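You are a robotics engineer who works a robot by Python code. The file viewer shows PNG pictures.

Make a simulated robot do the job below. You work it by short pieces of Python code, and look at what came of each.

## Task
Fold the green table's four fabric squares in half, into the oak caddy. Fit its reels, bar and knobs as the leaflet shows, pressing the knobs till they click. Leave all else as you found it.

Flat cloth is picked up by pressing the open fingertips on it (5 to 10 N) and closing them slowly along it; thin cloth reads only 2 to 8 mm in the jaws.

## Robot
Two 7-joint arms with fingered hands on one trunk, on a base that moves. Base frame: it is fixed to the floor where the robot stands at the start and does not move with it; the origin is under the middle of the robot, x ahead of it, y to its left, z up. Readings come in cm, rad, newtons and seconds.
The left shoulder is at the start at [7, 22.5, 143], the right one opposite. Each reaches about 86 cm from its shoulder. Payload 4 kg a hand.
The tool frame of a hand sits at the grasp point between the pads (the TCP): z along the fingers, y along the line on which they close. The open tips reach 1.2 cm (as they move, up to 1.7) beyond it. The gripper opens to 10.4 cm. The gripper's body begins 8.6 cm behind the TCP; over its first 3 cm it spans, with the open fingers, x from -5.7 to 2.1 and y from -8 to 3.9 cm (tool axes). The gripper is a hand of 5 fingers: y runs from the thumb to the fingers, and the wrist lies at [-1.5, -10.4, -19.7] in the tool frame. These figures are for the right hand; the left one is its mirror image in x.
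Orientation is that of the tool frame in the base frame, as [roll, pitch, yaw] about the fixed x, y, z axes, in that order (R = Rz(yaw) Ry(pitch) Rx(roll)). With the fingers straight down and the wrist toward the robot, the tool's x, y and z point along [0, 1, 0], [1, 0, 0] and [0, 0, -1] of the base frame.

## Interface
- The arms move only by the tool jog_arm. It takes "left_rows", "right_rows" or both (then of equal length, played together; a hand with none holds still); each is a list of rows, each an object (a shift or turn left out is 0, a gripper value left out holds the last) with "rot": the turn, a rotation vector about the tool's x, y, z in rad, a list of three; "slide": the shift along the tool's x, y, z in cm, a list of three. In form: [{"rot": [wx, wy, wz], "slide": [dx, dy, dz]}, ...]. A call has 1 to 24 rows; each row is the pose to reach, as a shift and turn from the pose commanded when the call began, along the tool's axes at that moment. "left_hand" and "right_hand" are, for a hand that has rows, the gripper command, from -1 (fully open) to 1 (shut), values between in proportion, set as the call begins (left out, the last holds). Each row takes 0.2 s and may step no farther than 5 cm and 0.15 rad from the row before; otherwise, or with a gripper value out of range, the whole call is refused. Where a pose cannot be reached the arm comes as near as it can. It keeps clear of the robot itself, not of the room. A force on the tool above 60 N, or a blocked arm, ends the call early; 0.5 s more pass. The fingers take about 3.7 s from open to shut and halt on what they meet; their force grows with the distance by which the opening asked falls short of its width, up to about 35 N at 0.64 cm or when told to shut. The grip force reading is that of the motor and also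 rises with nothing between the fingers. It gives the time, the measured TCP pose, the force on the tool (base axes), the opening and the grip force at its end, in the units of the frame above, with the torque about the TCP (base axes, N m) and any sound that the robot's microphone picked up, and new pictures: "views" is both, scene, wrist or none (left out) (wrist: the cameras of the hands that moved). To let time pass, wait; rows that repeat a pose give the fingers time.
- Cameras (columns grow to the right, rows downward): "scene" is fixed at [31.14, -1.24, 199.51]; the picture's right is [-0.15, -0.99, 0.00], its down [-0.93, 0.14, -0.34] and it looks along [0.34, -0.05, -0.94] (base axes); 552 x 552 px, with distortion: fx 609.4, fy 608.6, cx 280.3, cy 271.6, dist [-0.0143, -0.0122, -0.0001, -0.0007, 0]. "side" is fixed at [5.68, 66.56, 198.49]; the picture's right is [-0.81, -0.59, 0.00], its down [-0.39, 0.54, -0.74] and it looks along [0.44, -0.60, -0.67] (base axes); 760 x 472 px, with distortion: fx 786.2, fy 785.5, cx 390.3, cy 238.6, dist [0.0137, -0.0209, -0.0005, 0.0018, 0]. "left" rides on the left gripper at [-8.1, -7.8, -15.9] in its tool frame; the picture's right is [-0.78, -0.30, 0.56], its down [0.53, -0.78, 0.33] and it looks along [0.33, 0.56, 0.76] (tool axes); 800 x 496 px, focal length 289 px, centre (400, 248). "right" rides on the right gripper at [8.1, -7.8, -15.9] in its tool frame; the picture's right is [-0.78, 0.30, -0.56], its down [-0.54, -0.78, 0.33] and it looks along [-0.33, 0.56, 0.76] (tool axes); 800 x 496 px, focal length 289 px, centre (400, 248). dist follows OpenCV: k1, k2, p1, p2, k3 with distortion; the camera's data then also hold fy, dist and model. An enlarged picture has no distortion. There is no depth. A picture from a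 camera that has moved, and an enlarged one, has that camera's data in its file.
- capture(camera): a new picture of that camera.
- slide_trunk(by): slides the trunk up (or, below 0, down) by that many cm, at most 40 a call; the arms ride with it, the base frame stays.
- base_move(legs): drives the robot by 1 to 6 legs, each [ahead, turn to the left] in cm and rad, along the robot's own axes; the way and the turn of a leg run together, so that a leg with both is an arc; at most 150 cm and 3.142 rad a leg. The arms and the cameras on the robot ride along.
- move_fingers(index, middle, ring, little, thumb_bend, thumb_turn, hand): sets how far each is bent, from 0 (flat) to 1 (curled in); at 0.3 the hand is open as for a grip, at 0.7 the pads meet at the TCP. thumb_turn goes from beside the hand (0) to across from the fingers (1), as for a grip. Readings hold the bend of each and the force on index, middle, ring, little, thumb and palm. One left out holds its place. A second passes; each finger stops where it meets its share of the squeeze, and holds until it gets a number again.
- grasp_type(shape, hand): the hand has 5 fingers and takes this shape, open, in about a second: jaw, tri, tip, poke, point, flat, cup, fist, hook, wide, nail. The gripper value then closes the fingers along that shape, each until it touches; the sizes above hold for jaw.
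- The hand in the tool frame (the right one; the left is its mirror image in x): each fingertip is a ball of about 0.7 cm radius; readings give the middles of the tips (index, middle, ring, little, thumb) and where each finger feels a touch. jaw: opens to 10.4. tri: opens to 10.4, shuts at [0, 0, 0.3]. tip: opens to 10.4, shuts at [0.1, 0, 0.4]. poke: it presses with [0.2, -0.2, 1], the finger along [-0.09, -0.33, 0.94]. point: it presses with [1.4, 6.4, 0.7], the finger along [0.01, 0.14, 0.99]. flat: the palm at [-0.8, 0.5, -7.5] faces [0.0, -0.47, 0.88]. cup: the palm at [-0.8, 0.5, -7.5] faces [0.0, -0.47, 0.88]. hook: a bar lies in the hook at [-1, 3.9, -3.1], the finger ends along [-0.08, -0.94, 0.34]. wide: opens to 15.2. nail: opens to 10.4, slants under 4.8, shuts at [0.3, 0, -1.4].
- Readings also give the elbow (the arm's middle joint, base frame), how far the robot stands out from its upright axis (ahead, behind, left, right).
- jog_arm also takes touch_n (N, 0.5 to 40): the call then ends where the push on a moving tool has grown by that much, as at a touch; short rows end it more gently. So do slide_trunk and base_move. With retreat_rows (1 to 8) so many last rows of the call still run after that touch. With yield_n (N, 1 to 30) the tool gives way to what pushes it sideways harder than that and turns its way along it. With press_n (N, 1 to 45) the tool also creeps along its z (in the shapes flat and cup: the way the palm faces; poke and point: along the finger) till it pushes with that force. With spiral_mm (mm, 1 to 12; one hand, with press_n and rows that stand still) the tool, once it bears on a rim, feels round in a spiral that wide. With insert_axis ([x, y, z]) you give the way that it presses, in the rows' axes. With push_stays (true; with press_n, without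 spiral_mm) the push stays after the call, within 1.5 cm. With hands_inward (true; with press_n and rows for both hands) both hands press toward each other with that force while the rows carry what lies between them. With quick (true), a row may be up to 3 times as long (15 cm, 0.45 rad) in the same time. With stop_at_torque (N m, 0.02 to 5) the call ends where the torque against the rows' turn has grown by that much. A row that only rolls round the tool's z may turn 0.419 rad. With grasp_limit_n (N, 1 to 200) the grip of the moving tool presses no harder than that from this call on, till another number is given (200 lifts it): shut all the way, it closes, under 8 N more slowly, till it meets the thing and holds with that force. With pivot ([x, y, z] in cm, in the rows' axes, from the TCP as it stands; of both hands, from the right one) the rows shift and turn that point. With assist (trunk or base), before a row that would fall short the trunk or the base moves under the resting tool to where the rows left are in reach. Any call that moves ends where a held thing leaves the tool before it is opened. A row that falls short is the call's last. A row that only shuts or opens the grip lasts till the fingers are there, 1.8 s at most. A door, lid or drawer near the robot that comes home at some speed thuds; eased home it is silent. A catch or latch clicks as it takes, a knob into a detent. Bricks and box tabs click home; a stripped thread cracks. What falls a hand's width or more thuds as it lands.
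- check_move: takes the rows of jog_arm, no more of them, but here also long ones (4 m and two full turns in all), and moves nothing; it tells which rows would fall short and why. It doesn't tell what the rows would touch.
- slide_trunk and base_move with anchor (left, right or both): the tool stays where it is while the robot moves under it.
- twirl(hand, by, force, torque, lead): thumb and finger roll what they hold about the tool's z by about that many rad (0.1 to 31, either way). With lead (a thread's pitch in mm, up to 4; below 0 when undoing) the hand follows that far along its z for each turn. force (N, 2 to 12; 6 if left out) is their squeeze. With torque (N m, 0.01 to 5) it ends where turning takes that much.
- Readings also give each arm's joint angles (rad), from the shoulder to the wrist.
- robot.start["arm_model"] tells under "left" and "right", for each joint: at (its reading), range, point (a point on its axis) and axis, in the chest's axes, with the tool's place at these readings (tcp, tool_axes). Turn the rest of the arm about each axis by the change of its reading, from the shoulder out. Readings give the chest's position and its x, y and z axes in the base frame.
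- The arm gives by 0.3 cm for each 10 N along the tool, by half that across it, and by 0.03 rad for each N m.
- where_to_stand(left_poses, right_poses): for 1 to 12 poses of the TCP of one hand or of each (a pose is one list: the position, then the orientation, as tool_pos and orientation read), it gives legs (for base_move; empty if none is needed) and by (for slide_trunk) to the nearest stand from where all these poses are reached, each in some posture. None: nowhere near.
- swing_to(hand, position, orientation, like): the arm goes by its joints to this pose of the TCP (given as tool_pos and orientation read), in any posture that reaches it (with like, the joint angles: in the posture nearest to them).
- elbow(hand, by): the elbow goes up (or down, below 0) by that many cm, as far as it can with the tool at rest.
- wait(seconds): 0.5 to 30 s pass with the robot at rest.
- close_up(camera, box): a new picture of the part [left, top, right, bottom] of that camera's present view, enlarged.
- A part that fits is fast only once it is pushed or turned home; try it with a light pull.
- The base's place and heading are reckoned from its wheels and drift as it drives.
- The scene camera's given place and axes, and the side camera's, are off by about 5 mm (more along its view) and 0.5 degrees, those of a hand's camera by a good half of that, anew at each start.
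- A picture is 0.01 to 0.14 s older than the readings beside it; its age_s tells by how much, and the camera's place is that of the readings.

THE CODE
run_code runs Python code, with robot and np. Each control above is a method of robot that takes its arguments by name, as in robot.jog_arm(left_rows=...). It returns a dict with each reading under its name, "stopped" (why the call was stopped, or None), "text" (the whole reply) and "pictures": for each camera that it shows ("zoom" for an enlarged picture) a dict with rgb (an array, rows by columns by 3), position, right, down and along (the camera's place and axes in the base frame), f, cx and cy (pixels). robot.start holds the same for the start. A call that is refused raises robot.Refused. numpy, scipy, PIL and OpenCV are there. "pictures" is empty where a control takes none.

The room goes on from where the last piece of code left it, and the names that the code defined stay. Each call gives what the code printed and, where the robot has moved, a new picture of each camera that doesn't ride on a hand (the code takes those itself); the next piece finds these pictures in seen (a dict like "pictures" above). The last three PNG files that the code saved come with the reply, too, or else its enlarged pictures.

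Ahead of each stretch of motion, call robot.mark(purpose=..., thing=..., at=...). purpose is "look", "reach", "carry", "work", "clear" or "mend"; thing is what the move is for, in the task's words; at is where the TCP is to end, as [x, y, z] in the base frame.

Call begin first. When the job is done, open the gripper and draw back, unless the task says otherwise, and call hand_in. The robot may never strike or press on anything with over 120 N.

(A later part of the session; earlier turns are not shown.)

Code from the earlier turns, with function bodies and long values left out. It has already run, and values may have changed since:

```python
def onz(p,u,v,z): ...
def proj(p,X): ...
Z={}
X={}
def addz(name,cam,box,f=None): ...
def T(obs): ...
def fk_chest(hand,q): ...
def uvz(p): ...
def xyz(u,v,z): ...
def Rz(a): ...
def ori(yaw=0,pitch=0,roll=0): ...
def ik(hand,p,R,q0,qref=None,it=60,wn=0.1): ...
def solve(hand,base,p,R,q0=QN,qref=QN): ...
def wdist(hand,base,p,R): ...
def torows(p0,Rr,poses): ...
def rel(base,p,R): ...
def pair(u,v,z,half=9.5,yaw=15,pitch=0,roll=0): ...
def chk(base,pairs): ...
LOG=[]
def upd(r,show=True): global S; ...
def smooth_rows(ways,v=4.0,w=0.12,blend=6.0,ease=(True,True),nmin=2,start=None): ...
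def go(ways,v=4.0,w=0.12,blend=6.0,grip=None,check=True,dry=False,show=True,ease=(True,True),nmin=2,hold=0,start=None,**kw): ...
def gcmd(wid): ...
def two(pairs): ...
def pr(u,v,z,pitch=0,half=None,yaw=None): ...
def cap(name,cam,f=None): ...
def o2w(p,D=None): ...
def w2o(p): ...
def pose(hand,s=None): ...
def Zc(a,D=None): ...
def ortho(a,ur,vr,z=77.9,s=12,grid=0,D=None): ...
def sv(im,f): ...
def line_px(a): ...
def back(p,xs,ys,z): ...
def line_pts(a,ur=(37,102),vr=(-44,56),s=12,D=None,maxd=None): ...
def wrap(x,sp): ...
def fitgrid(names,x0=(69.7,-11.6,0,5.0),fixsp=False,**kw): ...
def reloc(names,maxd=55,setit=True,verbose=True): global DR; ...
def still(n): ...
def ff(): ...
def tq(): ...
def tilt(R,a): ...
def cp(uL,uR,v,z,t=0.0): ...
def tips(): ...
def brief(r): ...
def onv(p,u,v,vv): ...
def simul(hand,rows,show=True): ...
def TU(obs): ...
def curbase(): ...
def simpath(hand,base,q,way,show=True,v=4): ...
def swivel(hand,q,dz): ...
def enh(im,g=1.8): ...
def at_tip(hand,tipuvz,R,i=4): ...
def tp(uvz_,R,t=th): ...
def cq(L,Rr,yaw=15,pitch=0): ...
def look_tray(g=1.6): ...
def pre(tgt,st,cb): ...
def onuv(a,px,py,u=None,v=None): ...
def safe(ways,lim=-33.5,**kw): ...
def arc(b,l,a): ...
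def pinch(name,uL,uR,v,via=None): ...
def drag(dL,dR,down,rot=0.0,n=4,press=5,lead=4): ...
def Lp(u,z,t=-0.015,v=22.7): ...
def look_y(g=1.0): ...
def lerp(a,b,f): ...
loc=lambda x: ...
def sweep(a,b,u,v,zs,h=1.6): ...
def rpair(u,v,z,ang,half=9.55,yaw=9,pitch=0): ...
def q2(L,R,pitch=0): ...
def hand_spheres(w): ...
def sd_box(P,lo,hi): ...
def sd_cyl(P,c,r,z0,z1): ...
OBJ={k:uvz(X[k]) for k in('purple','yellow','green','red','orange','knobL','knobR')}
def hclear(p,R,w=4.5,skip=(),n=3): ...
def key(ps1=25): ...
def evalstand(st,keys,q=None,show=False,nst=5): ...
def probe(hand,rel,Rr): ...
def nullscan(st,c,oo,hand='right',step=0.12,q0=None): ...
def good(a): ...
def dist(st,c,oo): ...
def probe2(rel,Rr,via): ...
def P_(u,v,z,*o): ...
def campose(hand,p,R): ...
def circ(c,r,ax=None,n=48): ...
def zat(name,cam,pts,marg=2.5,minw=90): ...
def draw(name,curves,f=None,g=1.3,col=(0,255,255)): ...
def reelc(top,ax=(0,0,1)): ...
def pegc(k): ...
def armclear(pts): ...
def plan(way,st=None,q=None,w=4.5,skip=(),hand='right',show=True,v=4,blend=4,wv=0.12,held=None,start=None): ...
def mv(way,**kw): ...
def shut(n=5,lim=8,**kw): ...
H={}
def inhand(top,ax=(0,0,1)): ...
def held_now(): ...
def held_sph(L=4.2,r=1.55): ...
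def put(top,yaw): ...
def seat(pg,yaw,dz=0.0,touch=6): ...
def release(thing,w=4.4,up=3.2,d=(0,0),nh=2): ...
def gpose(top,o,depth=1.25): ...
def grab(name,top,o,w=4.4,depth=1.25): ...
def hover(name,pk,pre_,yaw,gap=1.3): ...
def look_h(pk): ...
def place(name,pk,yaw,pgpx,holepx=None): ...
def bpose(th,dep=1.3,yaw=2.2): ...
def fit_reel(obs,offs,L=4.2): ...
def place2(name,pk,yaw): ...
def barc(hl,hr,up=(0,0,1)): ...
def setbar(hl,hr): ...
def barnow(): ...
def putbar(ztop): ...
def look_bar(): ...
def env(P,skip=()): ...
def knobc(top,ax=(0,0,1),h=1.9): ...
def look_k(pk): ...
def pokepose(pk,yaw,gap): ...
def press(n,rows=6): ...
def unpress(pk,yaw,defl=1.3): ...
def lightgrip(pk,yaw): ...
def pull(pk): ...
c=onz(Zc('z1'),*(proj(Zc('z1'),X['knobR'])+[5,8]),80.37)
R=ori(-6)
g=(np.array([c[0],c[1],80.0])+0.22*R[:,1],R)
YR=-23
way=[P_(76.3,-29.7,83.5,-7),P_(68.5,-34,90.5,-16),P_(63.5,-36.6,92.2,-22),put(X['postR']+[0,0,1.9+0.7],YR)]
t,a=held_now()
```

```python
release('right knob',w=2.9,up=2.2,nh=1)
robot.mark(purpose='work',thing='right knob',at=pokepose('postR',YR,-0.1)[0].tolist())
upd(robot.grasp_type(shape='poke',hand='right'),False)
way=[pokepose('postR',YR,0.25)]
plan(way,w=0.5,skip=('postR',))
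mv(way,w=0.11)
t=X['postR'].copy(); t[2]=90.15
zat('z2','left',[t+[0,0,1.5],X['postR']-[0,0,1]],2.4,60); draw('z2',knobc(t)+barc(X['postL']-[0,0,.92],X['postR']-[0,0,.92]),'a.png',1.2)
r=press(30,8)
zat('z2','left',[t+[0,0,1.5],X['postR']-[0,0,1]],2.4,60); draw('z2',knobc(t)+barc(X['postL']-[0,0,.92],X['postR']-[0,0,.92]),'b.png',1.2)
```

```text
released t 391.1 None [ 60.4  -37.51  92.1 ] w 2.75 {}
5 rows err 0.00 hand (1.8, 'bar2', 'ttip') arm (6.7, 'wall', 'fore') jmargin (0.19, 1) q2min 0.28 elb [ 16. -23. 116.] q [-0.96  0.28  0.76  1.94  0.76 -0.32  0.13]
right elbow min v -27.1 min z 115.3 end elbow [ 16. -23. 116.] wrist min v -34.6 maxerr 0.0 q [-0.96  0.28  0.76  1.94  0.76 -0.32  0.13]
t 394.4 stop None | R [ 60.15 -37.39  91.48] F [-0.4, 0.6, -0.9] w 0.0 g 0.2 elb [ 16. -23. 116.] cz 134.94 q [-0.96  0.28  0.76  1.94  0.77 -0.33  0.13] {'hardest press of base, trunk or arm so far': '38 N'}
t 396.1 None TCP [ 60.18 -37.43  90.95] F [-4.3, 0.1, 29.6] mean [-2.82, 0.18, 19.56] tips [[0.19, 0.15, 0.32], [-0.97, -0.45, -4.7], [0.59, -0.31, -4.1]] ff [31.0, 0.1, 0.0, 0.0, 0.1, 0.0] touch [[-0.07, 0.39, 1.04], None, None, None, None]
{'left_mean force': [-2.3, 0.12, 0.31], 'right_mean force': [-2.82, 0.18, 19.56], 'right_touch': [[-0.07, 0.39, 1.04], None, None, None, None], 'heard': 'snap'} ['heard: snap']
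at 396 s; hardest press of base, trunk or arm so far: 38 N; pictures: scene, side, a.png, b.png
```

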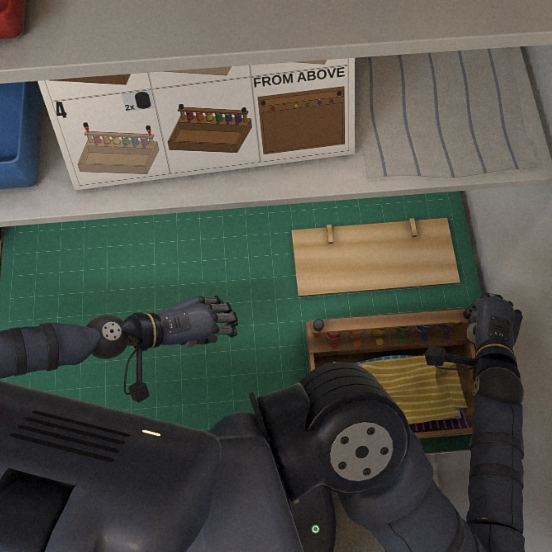

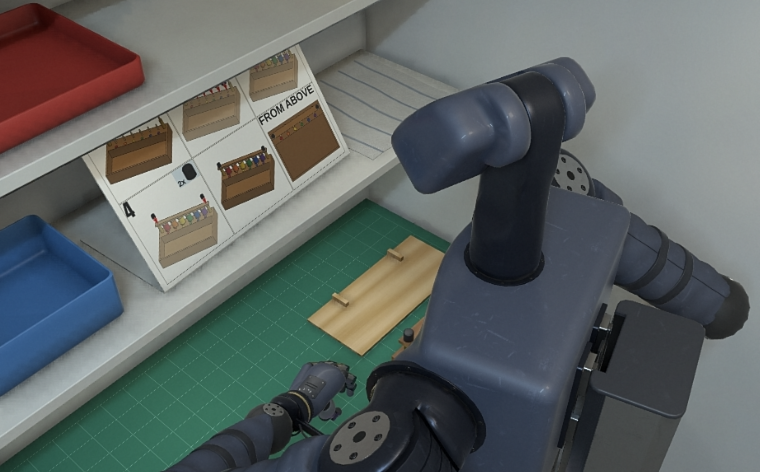

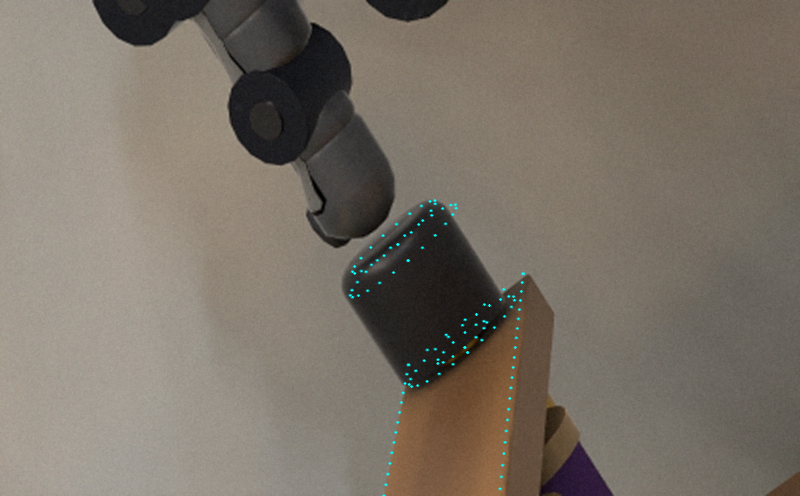

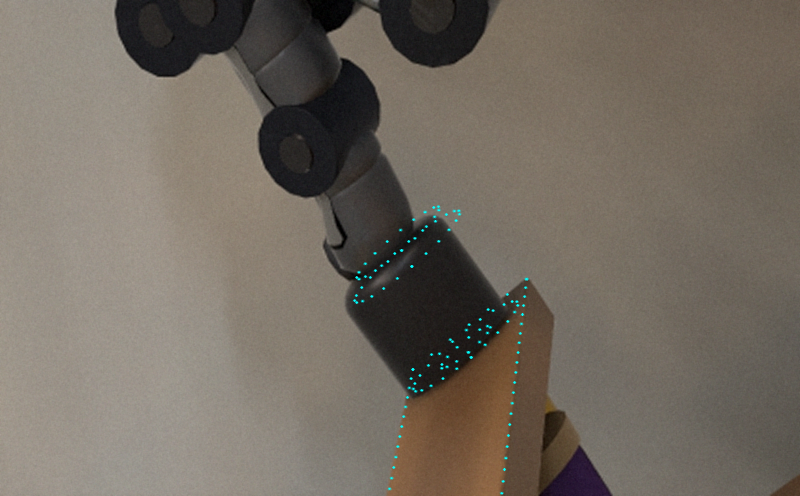

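```python
robot.mark(purpose='work',thing='right knob',at=(X['postR']+[0,0,0.6]).tolist())
unpress('postR',YR,1.6)
lightgrip('postR',YR)
pull('postR')
```

```text
None [ 60.43 -37.36  92.08] [-1.3, 0.5, -1.5] None
[ 60.53 -37.38  89.62] 2.73 [-1.2, -0.4, 0.6]
t 403.7 None [ 60.48 -37.36  89.6 ] w 1.63 g 3.3 F [-2.0, 0.7, 0.4] tips [-0.01, 1.45, 0.37] [0.1, -1.61, 0.31] ff [2.5, 0.0, 0.0, 0.0, 3.9, 0.1]
t 404.6 None None TCP [ 60.5  -37.38  89.81] F [-1.4, 0.8, -3.5] w 1.52 ff [2.2, 0.0, 0.0, 0.0, 3.5, 0.1]
at 405 s; hardest press of base, trunk or arm so far: 38 N; pictures: scene, side, b.png, a.png
```

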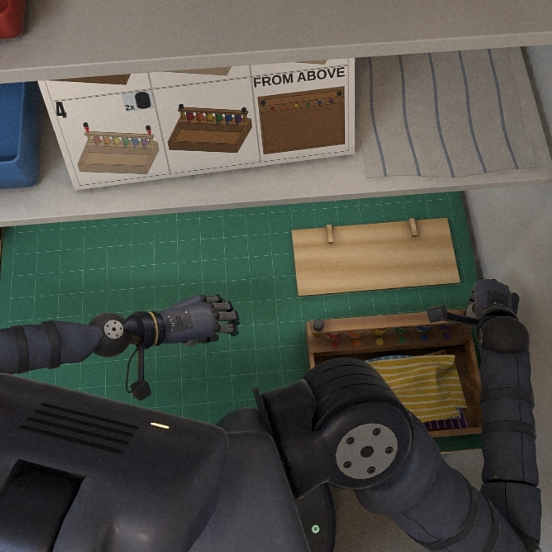

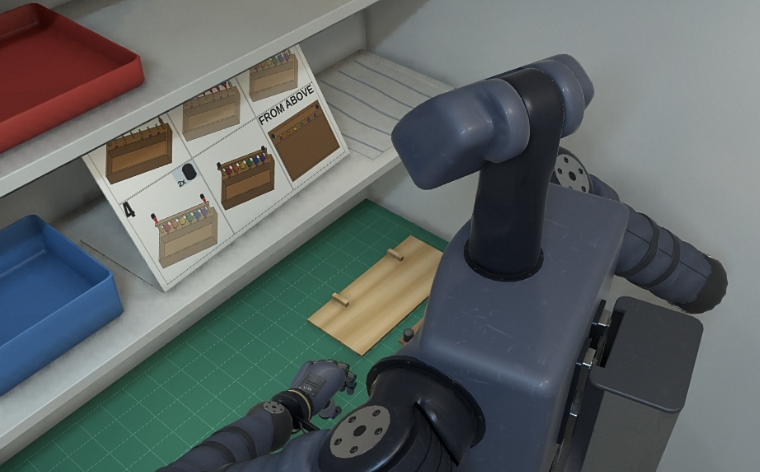

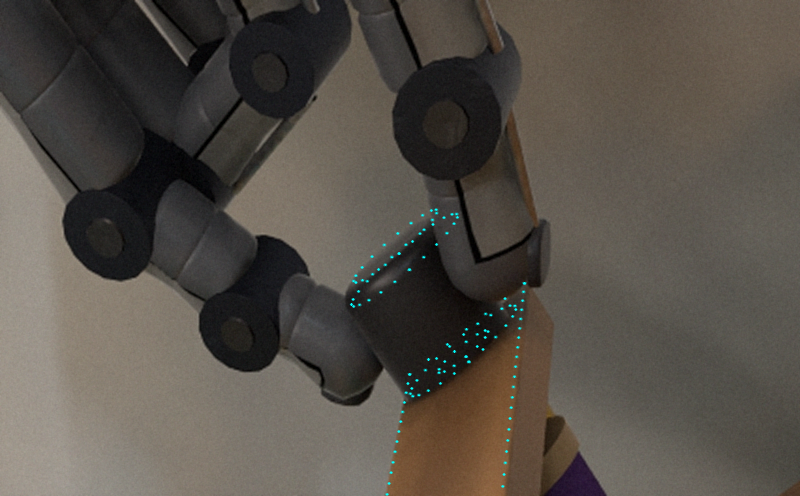

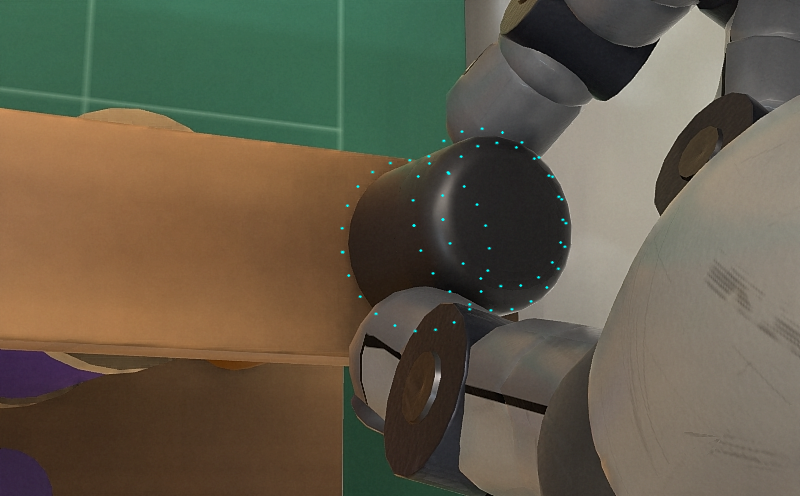

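```python
OBJ['knobR']=np.array([60.42,-37.34,90.12])
p,R=pose('right')
way=[(p+[0,0,3.5],R),P_(59,-36.5,99,-20,8),P_(57,-36,103,-18,12)]
q=plan(way,w=8,skip=('knobR','postR'),v=2)
go({'right':way},dry=True,v=2,blend=3);
way2=[(p+[0,0,3.5],R),P_(58.5,-36.8,100,-23,0)]
q=plan(way2,w=8,skip=('knobR','postR'),v=2)
go({'right':way2},dry=True,v=2,blend=3);
```

```text
9 rows err 0.00 hand (2.6, 'wall', 'palm') arm (6.6, 'wall', 'fore') jmargin (0.03, 1) q2min 0.26 elb [ 13. -24. 120.] q [-1.12  0.26  1.07  2.29  0.93 -0.74  0.1 ]
9 rows: every row is in reach
8 rows err 0.00 hand (2.6, 'wall', 'palm') arm (6.6, 'wall', 'fore') jmargin (0.11, 1) q2min 0.43 elb [ 18. -28. 119.] q [-1.04  0.44  1.01  2.2   0.82 -1.    0.32]
8 rows: every row is in reach
at 405 s; hardest press of base, trunk or arm so far: 38 N; pictures: scene, side
```

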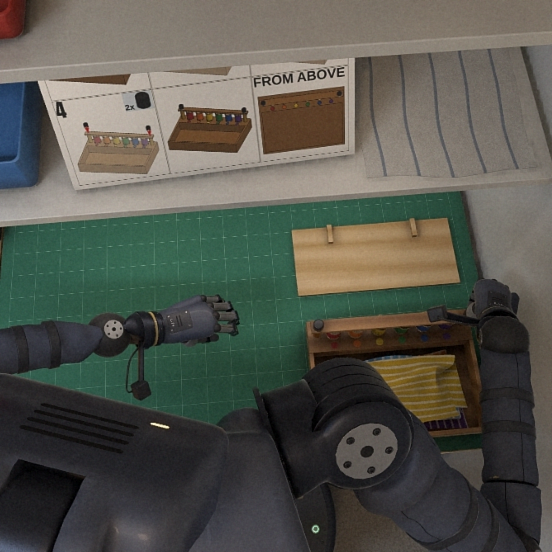

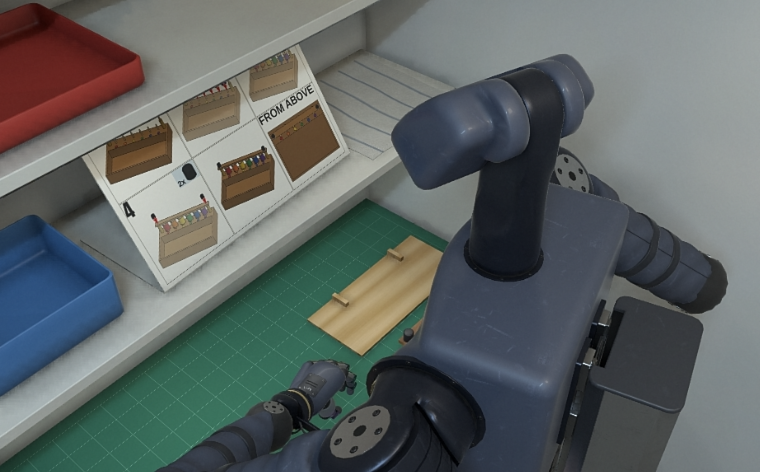

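```python
way=[(p+[0,0,3.5],R),P_(58.5,-35.5,101,-23,0)]
rows=smooth_rows({'right':way},v=2,blend=3)['right']; rows=still(1)+rows+[rows[-1]]*4
print(robot.check_move(right_rows=rows)['text'].split('\n')[0]); simul('right',rows)
robot.mark(purpose='clear',thing='oak caddy',at=way[-1][0].tolist())
r=upd(robot.jog_arm(right_rows=rows,right_hand=-1)); print(r.get('heard'))
cap('t2','right'); sv(enh(Z['t2']['rgb'],1.3),'a.png')
zat('z2','left',[X['postL'],X['postR'],xyz(40,-8,80),xyz(40,-38,83),xyz(63,-7,78)],3); sv(enh(Z['z2']['rgb'],1.3),'b.png')
addz('z3','scene',[280,205,500,450]); sv(enh(Z['z3']['rgb'],1.3),'c.png')
```

```text
every row is in reach
right elbow min v -28.1 min z 114.8 end elbow [ 18. -28. 119.] wrist min v -34.7 maxerr 0.0 q [-1.04  0.43  1.02  2.26  0.8  -1.04  0.35]
t 409.1 stopped: None | base [26.93, 11.28, 0.165] chest z 134.97 {'hardest press of base, trunk or arm so far': '38 N', 'stops so far': 2}
   left [60.63  8.89 88.15] F [-1.4, 1.0, 0.7] w 2.4 g 0.1 elb [ 51.  52. 117.]
   right [ 58.52 -35.55 101.15] F [-1.6, 0.1, -0.3] w 9.83 g 0.1 elb [ 19. -25. 114.]
None
at 409 s; hardest press of base, trunk or arm so far: 38 N; pictures: scene, side, a.png, b.png, c.png
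```

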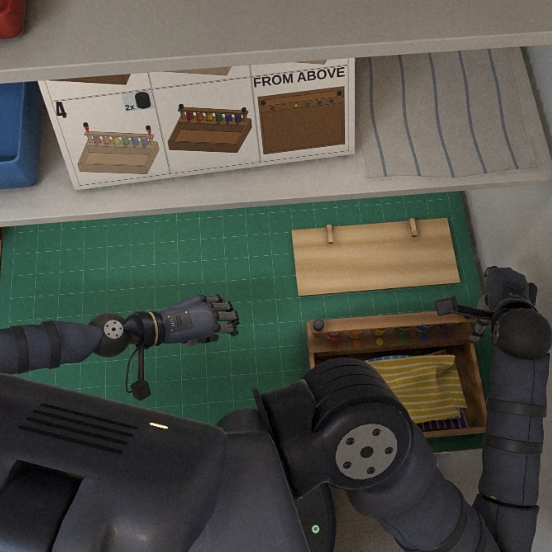

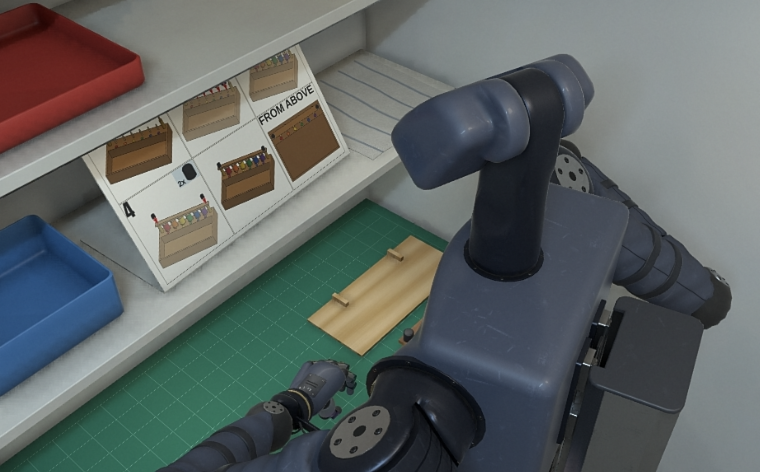

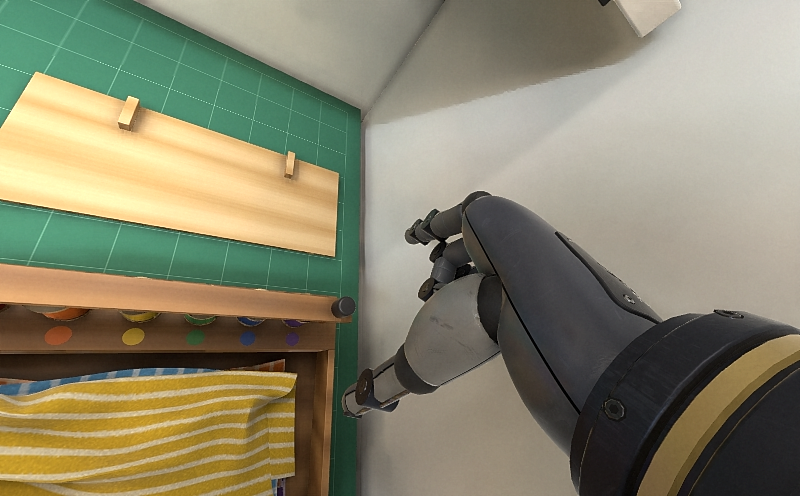

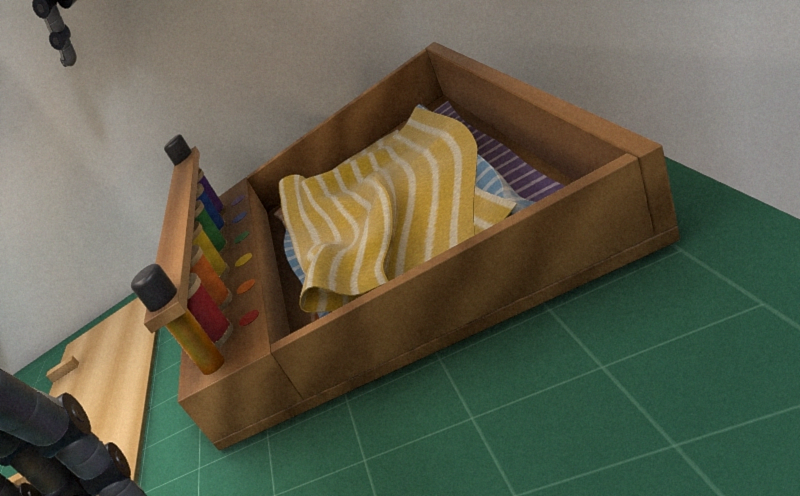

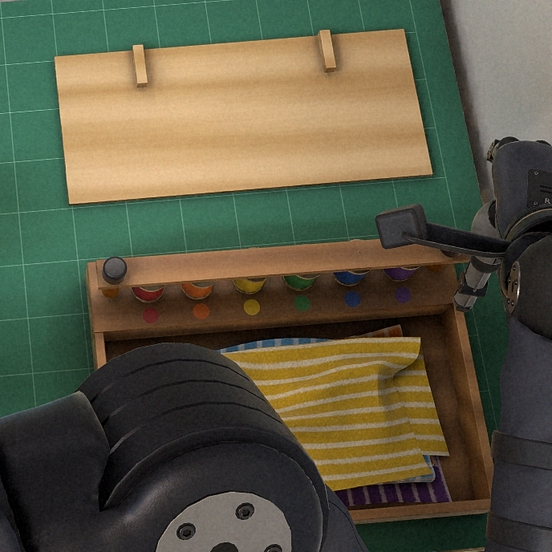

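```python
a=np.asarray(robot.start['pictures']['scene']['rgb']); b=np.asarray(cap('s','scene')['rgb'])
sv(np.concatenate([a,b],1),'a.png')
a=np.asarray(robot.start['pictures']['side']['rgb']); b=np.asarray(cap('sd','side')['rgb'])
sv(np.concatenate([a,b],0),'b.png')
zat('z2','left',[X['postL'],X['postR'],X['postL']-[0,0,6]],2.5); sv(enh(Z['z2']['rgb'],1.4),'c.png')
print([(r_['time_s'],r_['heard']) for r_ in LOG if r_.get('heard')])
```

```text
[(367.2, 'snap'), (396.1, 'snap')]
at 409 s; hardest press of base, trunk or arm so far: 38 N; pictures: a.png, b.png, c.png
```

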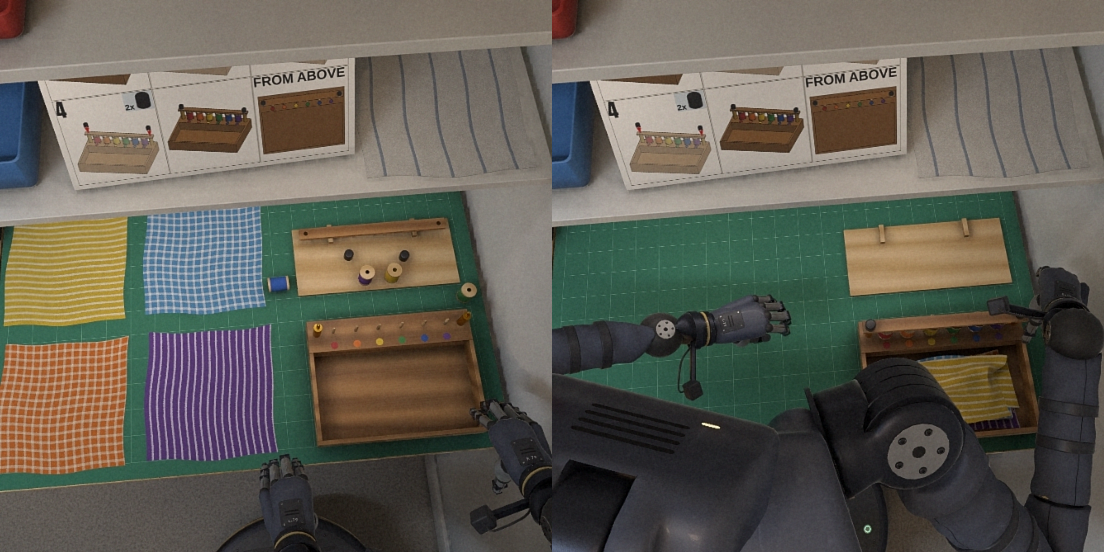

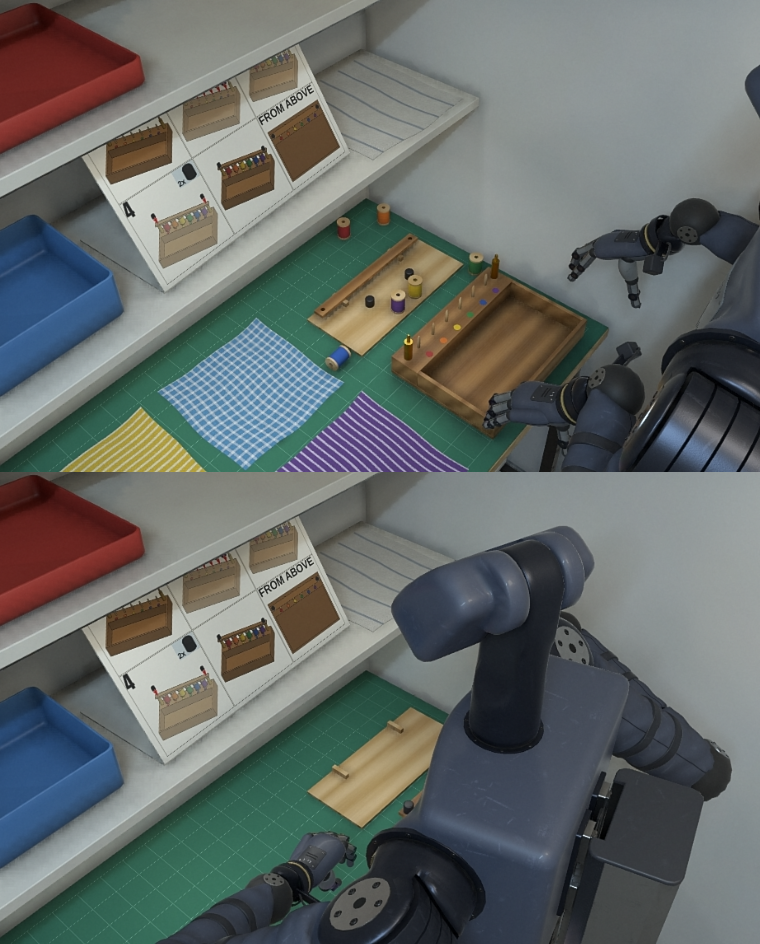

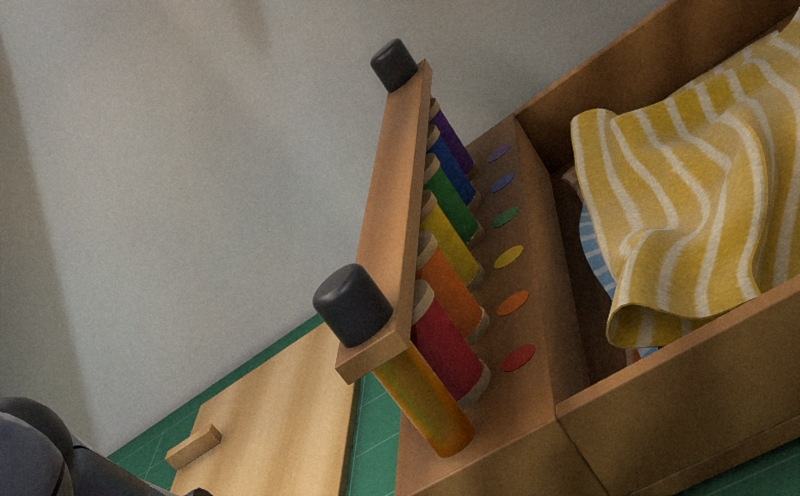

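```python
from PIL import Image
for cam in ("scene","side","right"):
    r = robot.capture(camera=cam)
    for k,p in r["pictures"].items():
        Image.fromarray(np.asarray(p["rgb"]).astype(np.uint8)).save(f"final_{cam}.png")
print(r["text"][:1500])
```

```text
taken
at 409 s; hardest press of base, trunk or arm so far: 38 N; pictures: final_scene.png, final_side.png, final_right.png
```

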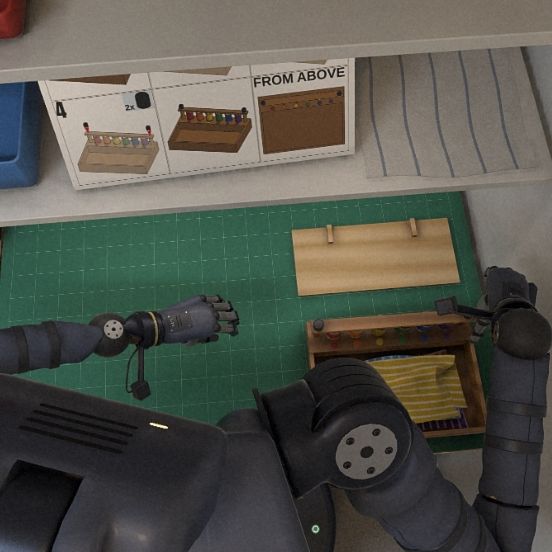

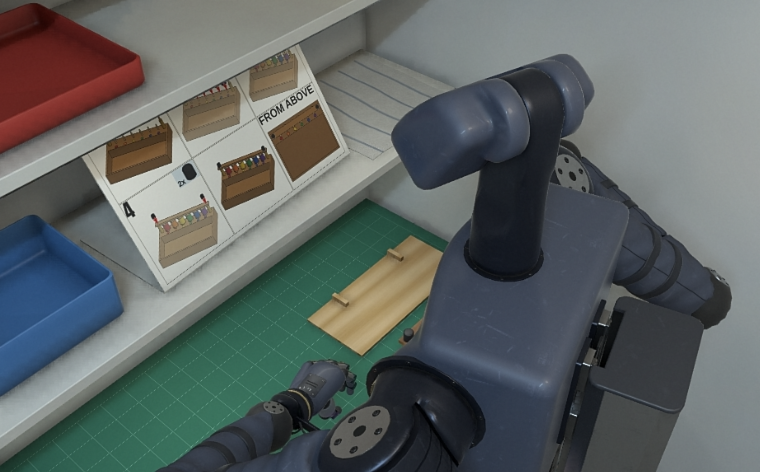

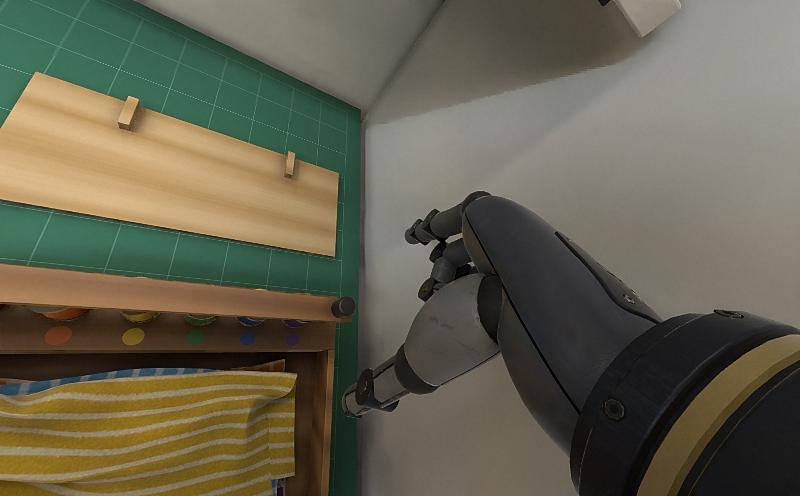

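Request:
hand_in()

```text
Handed in.
```

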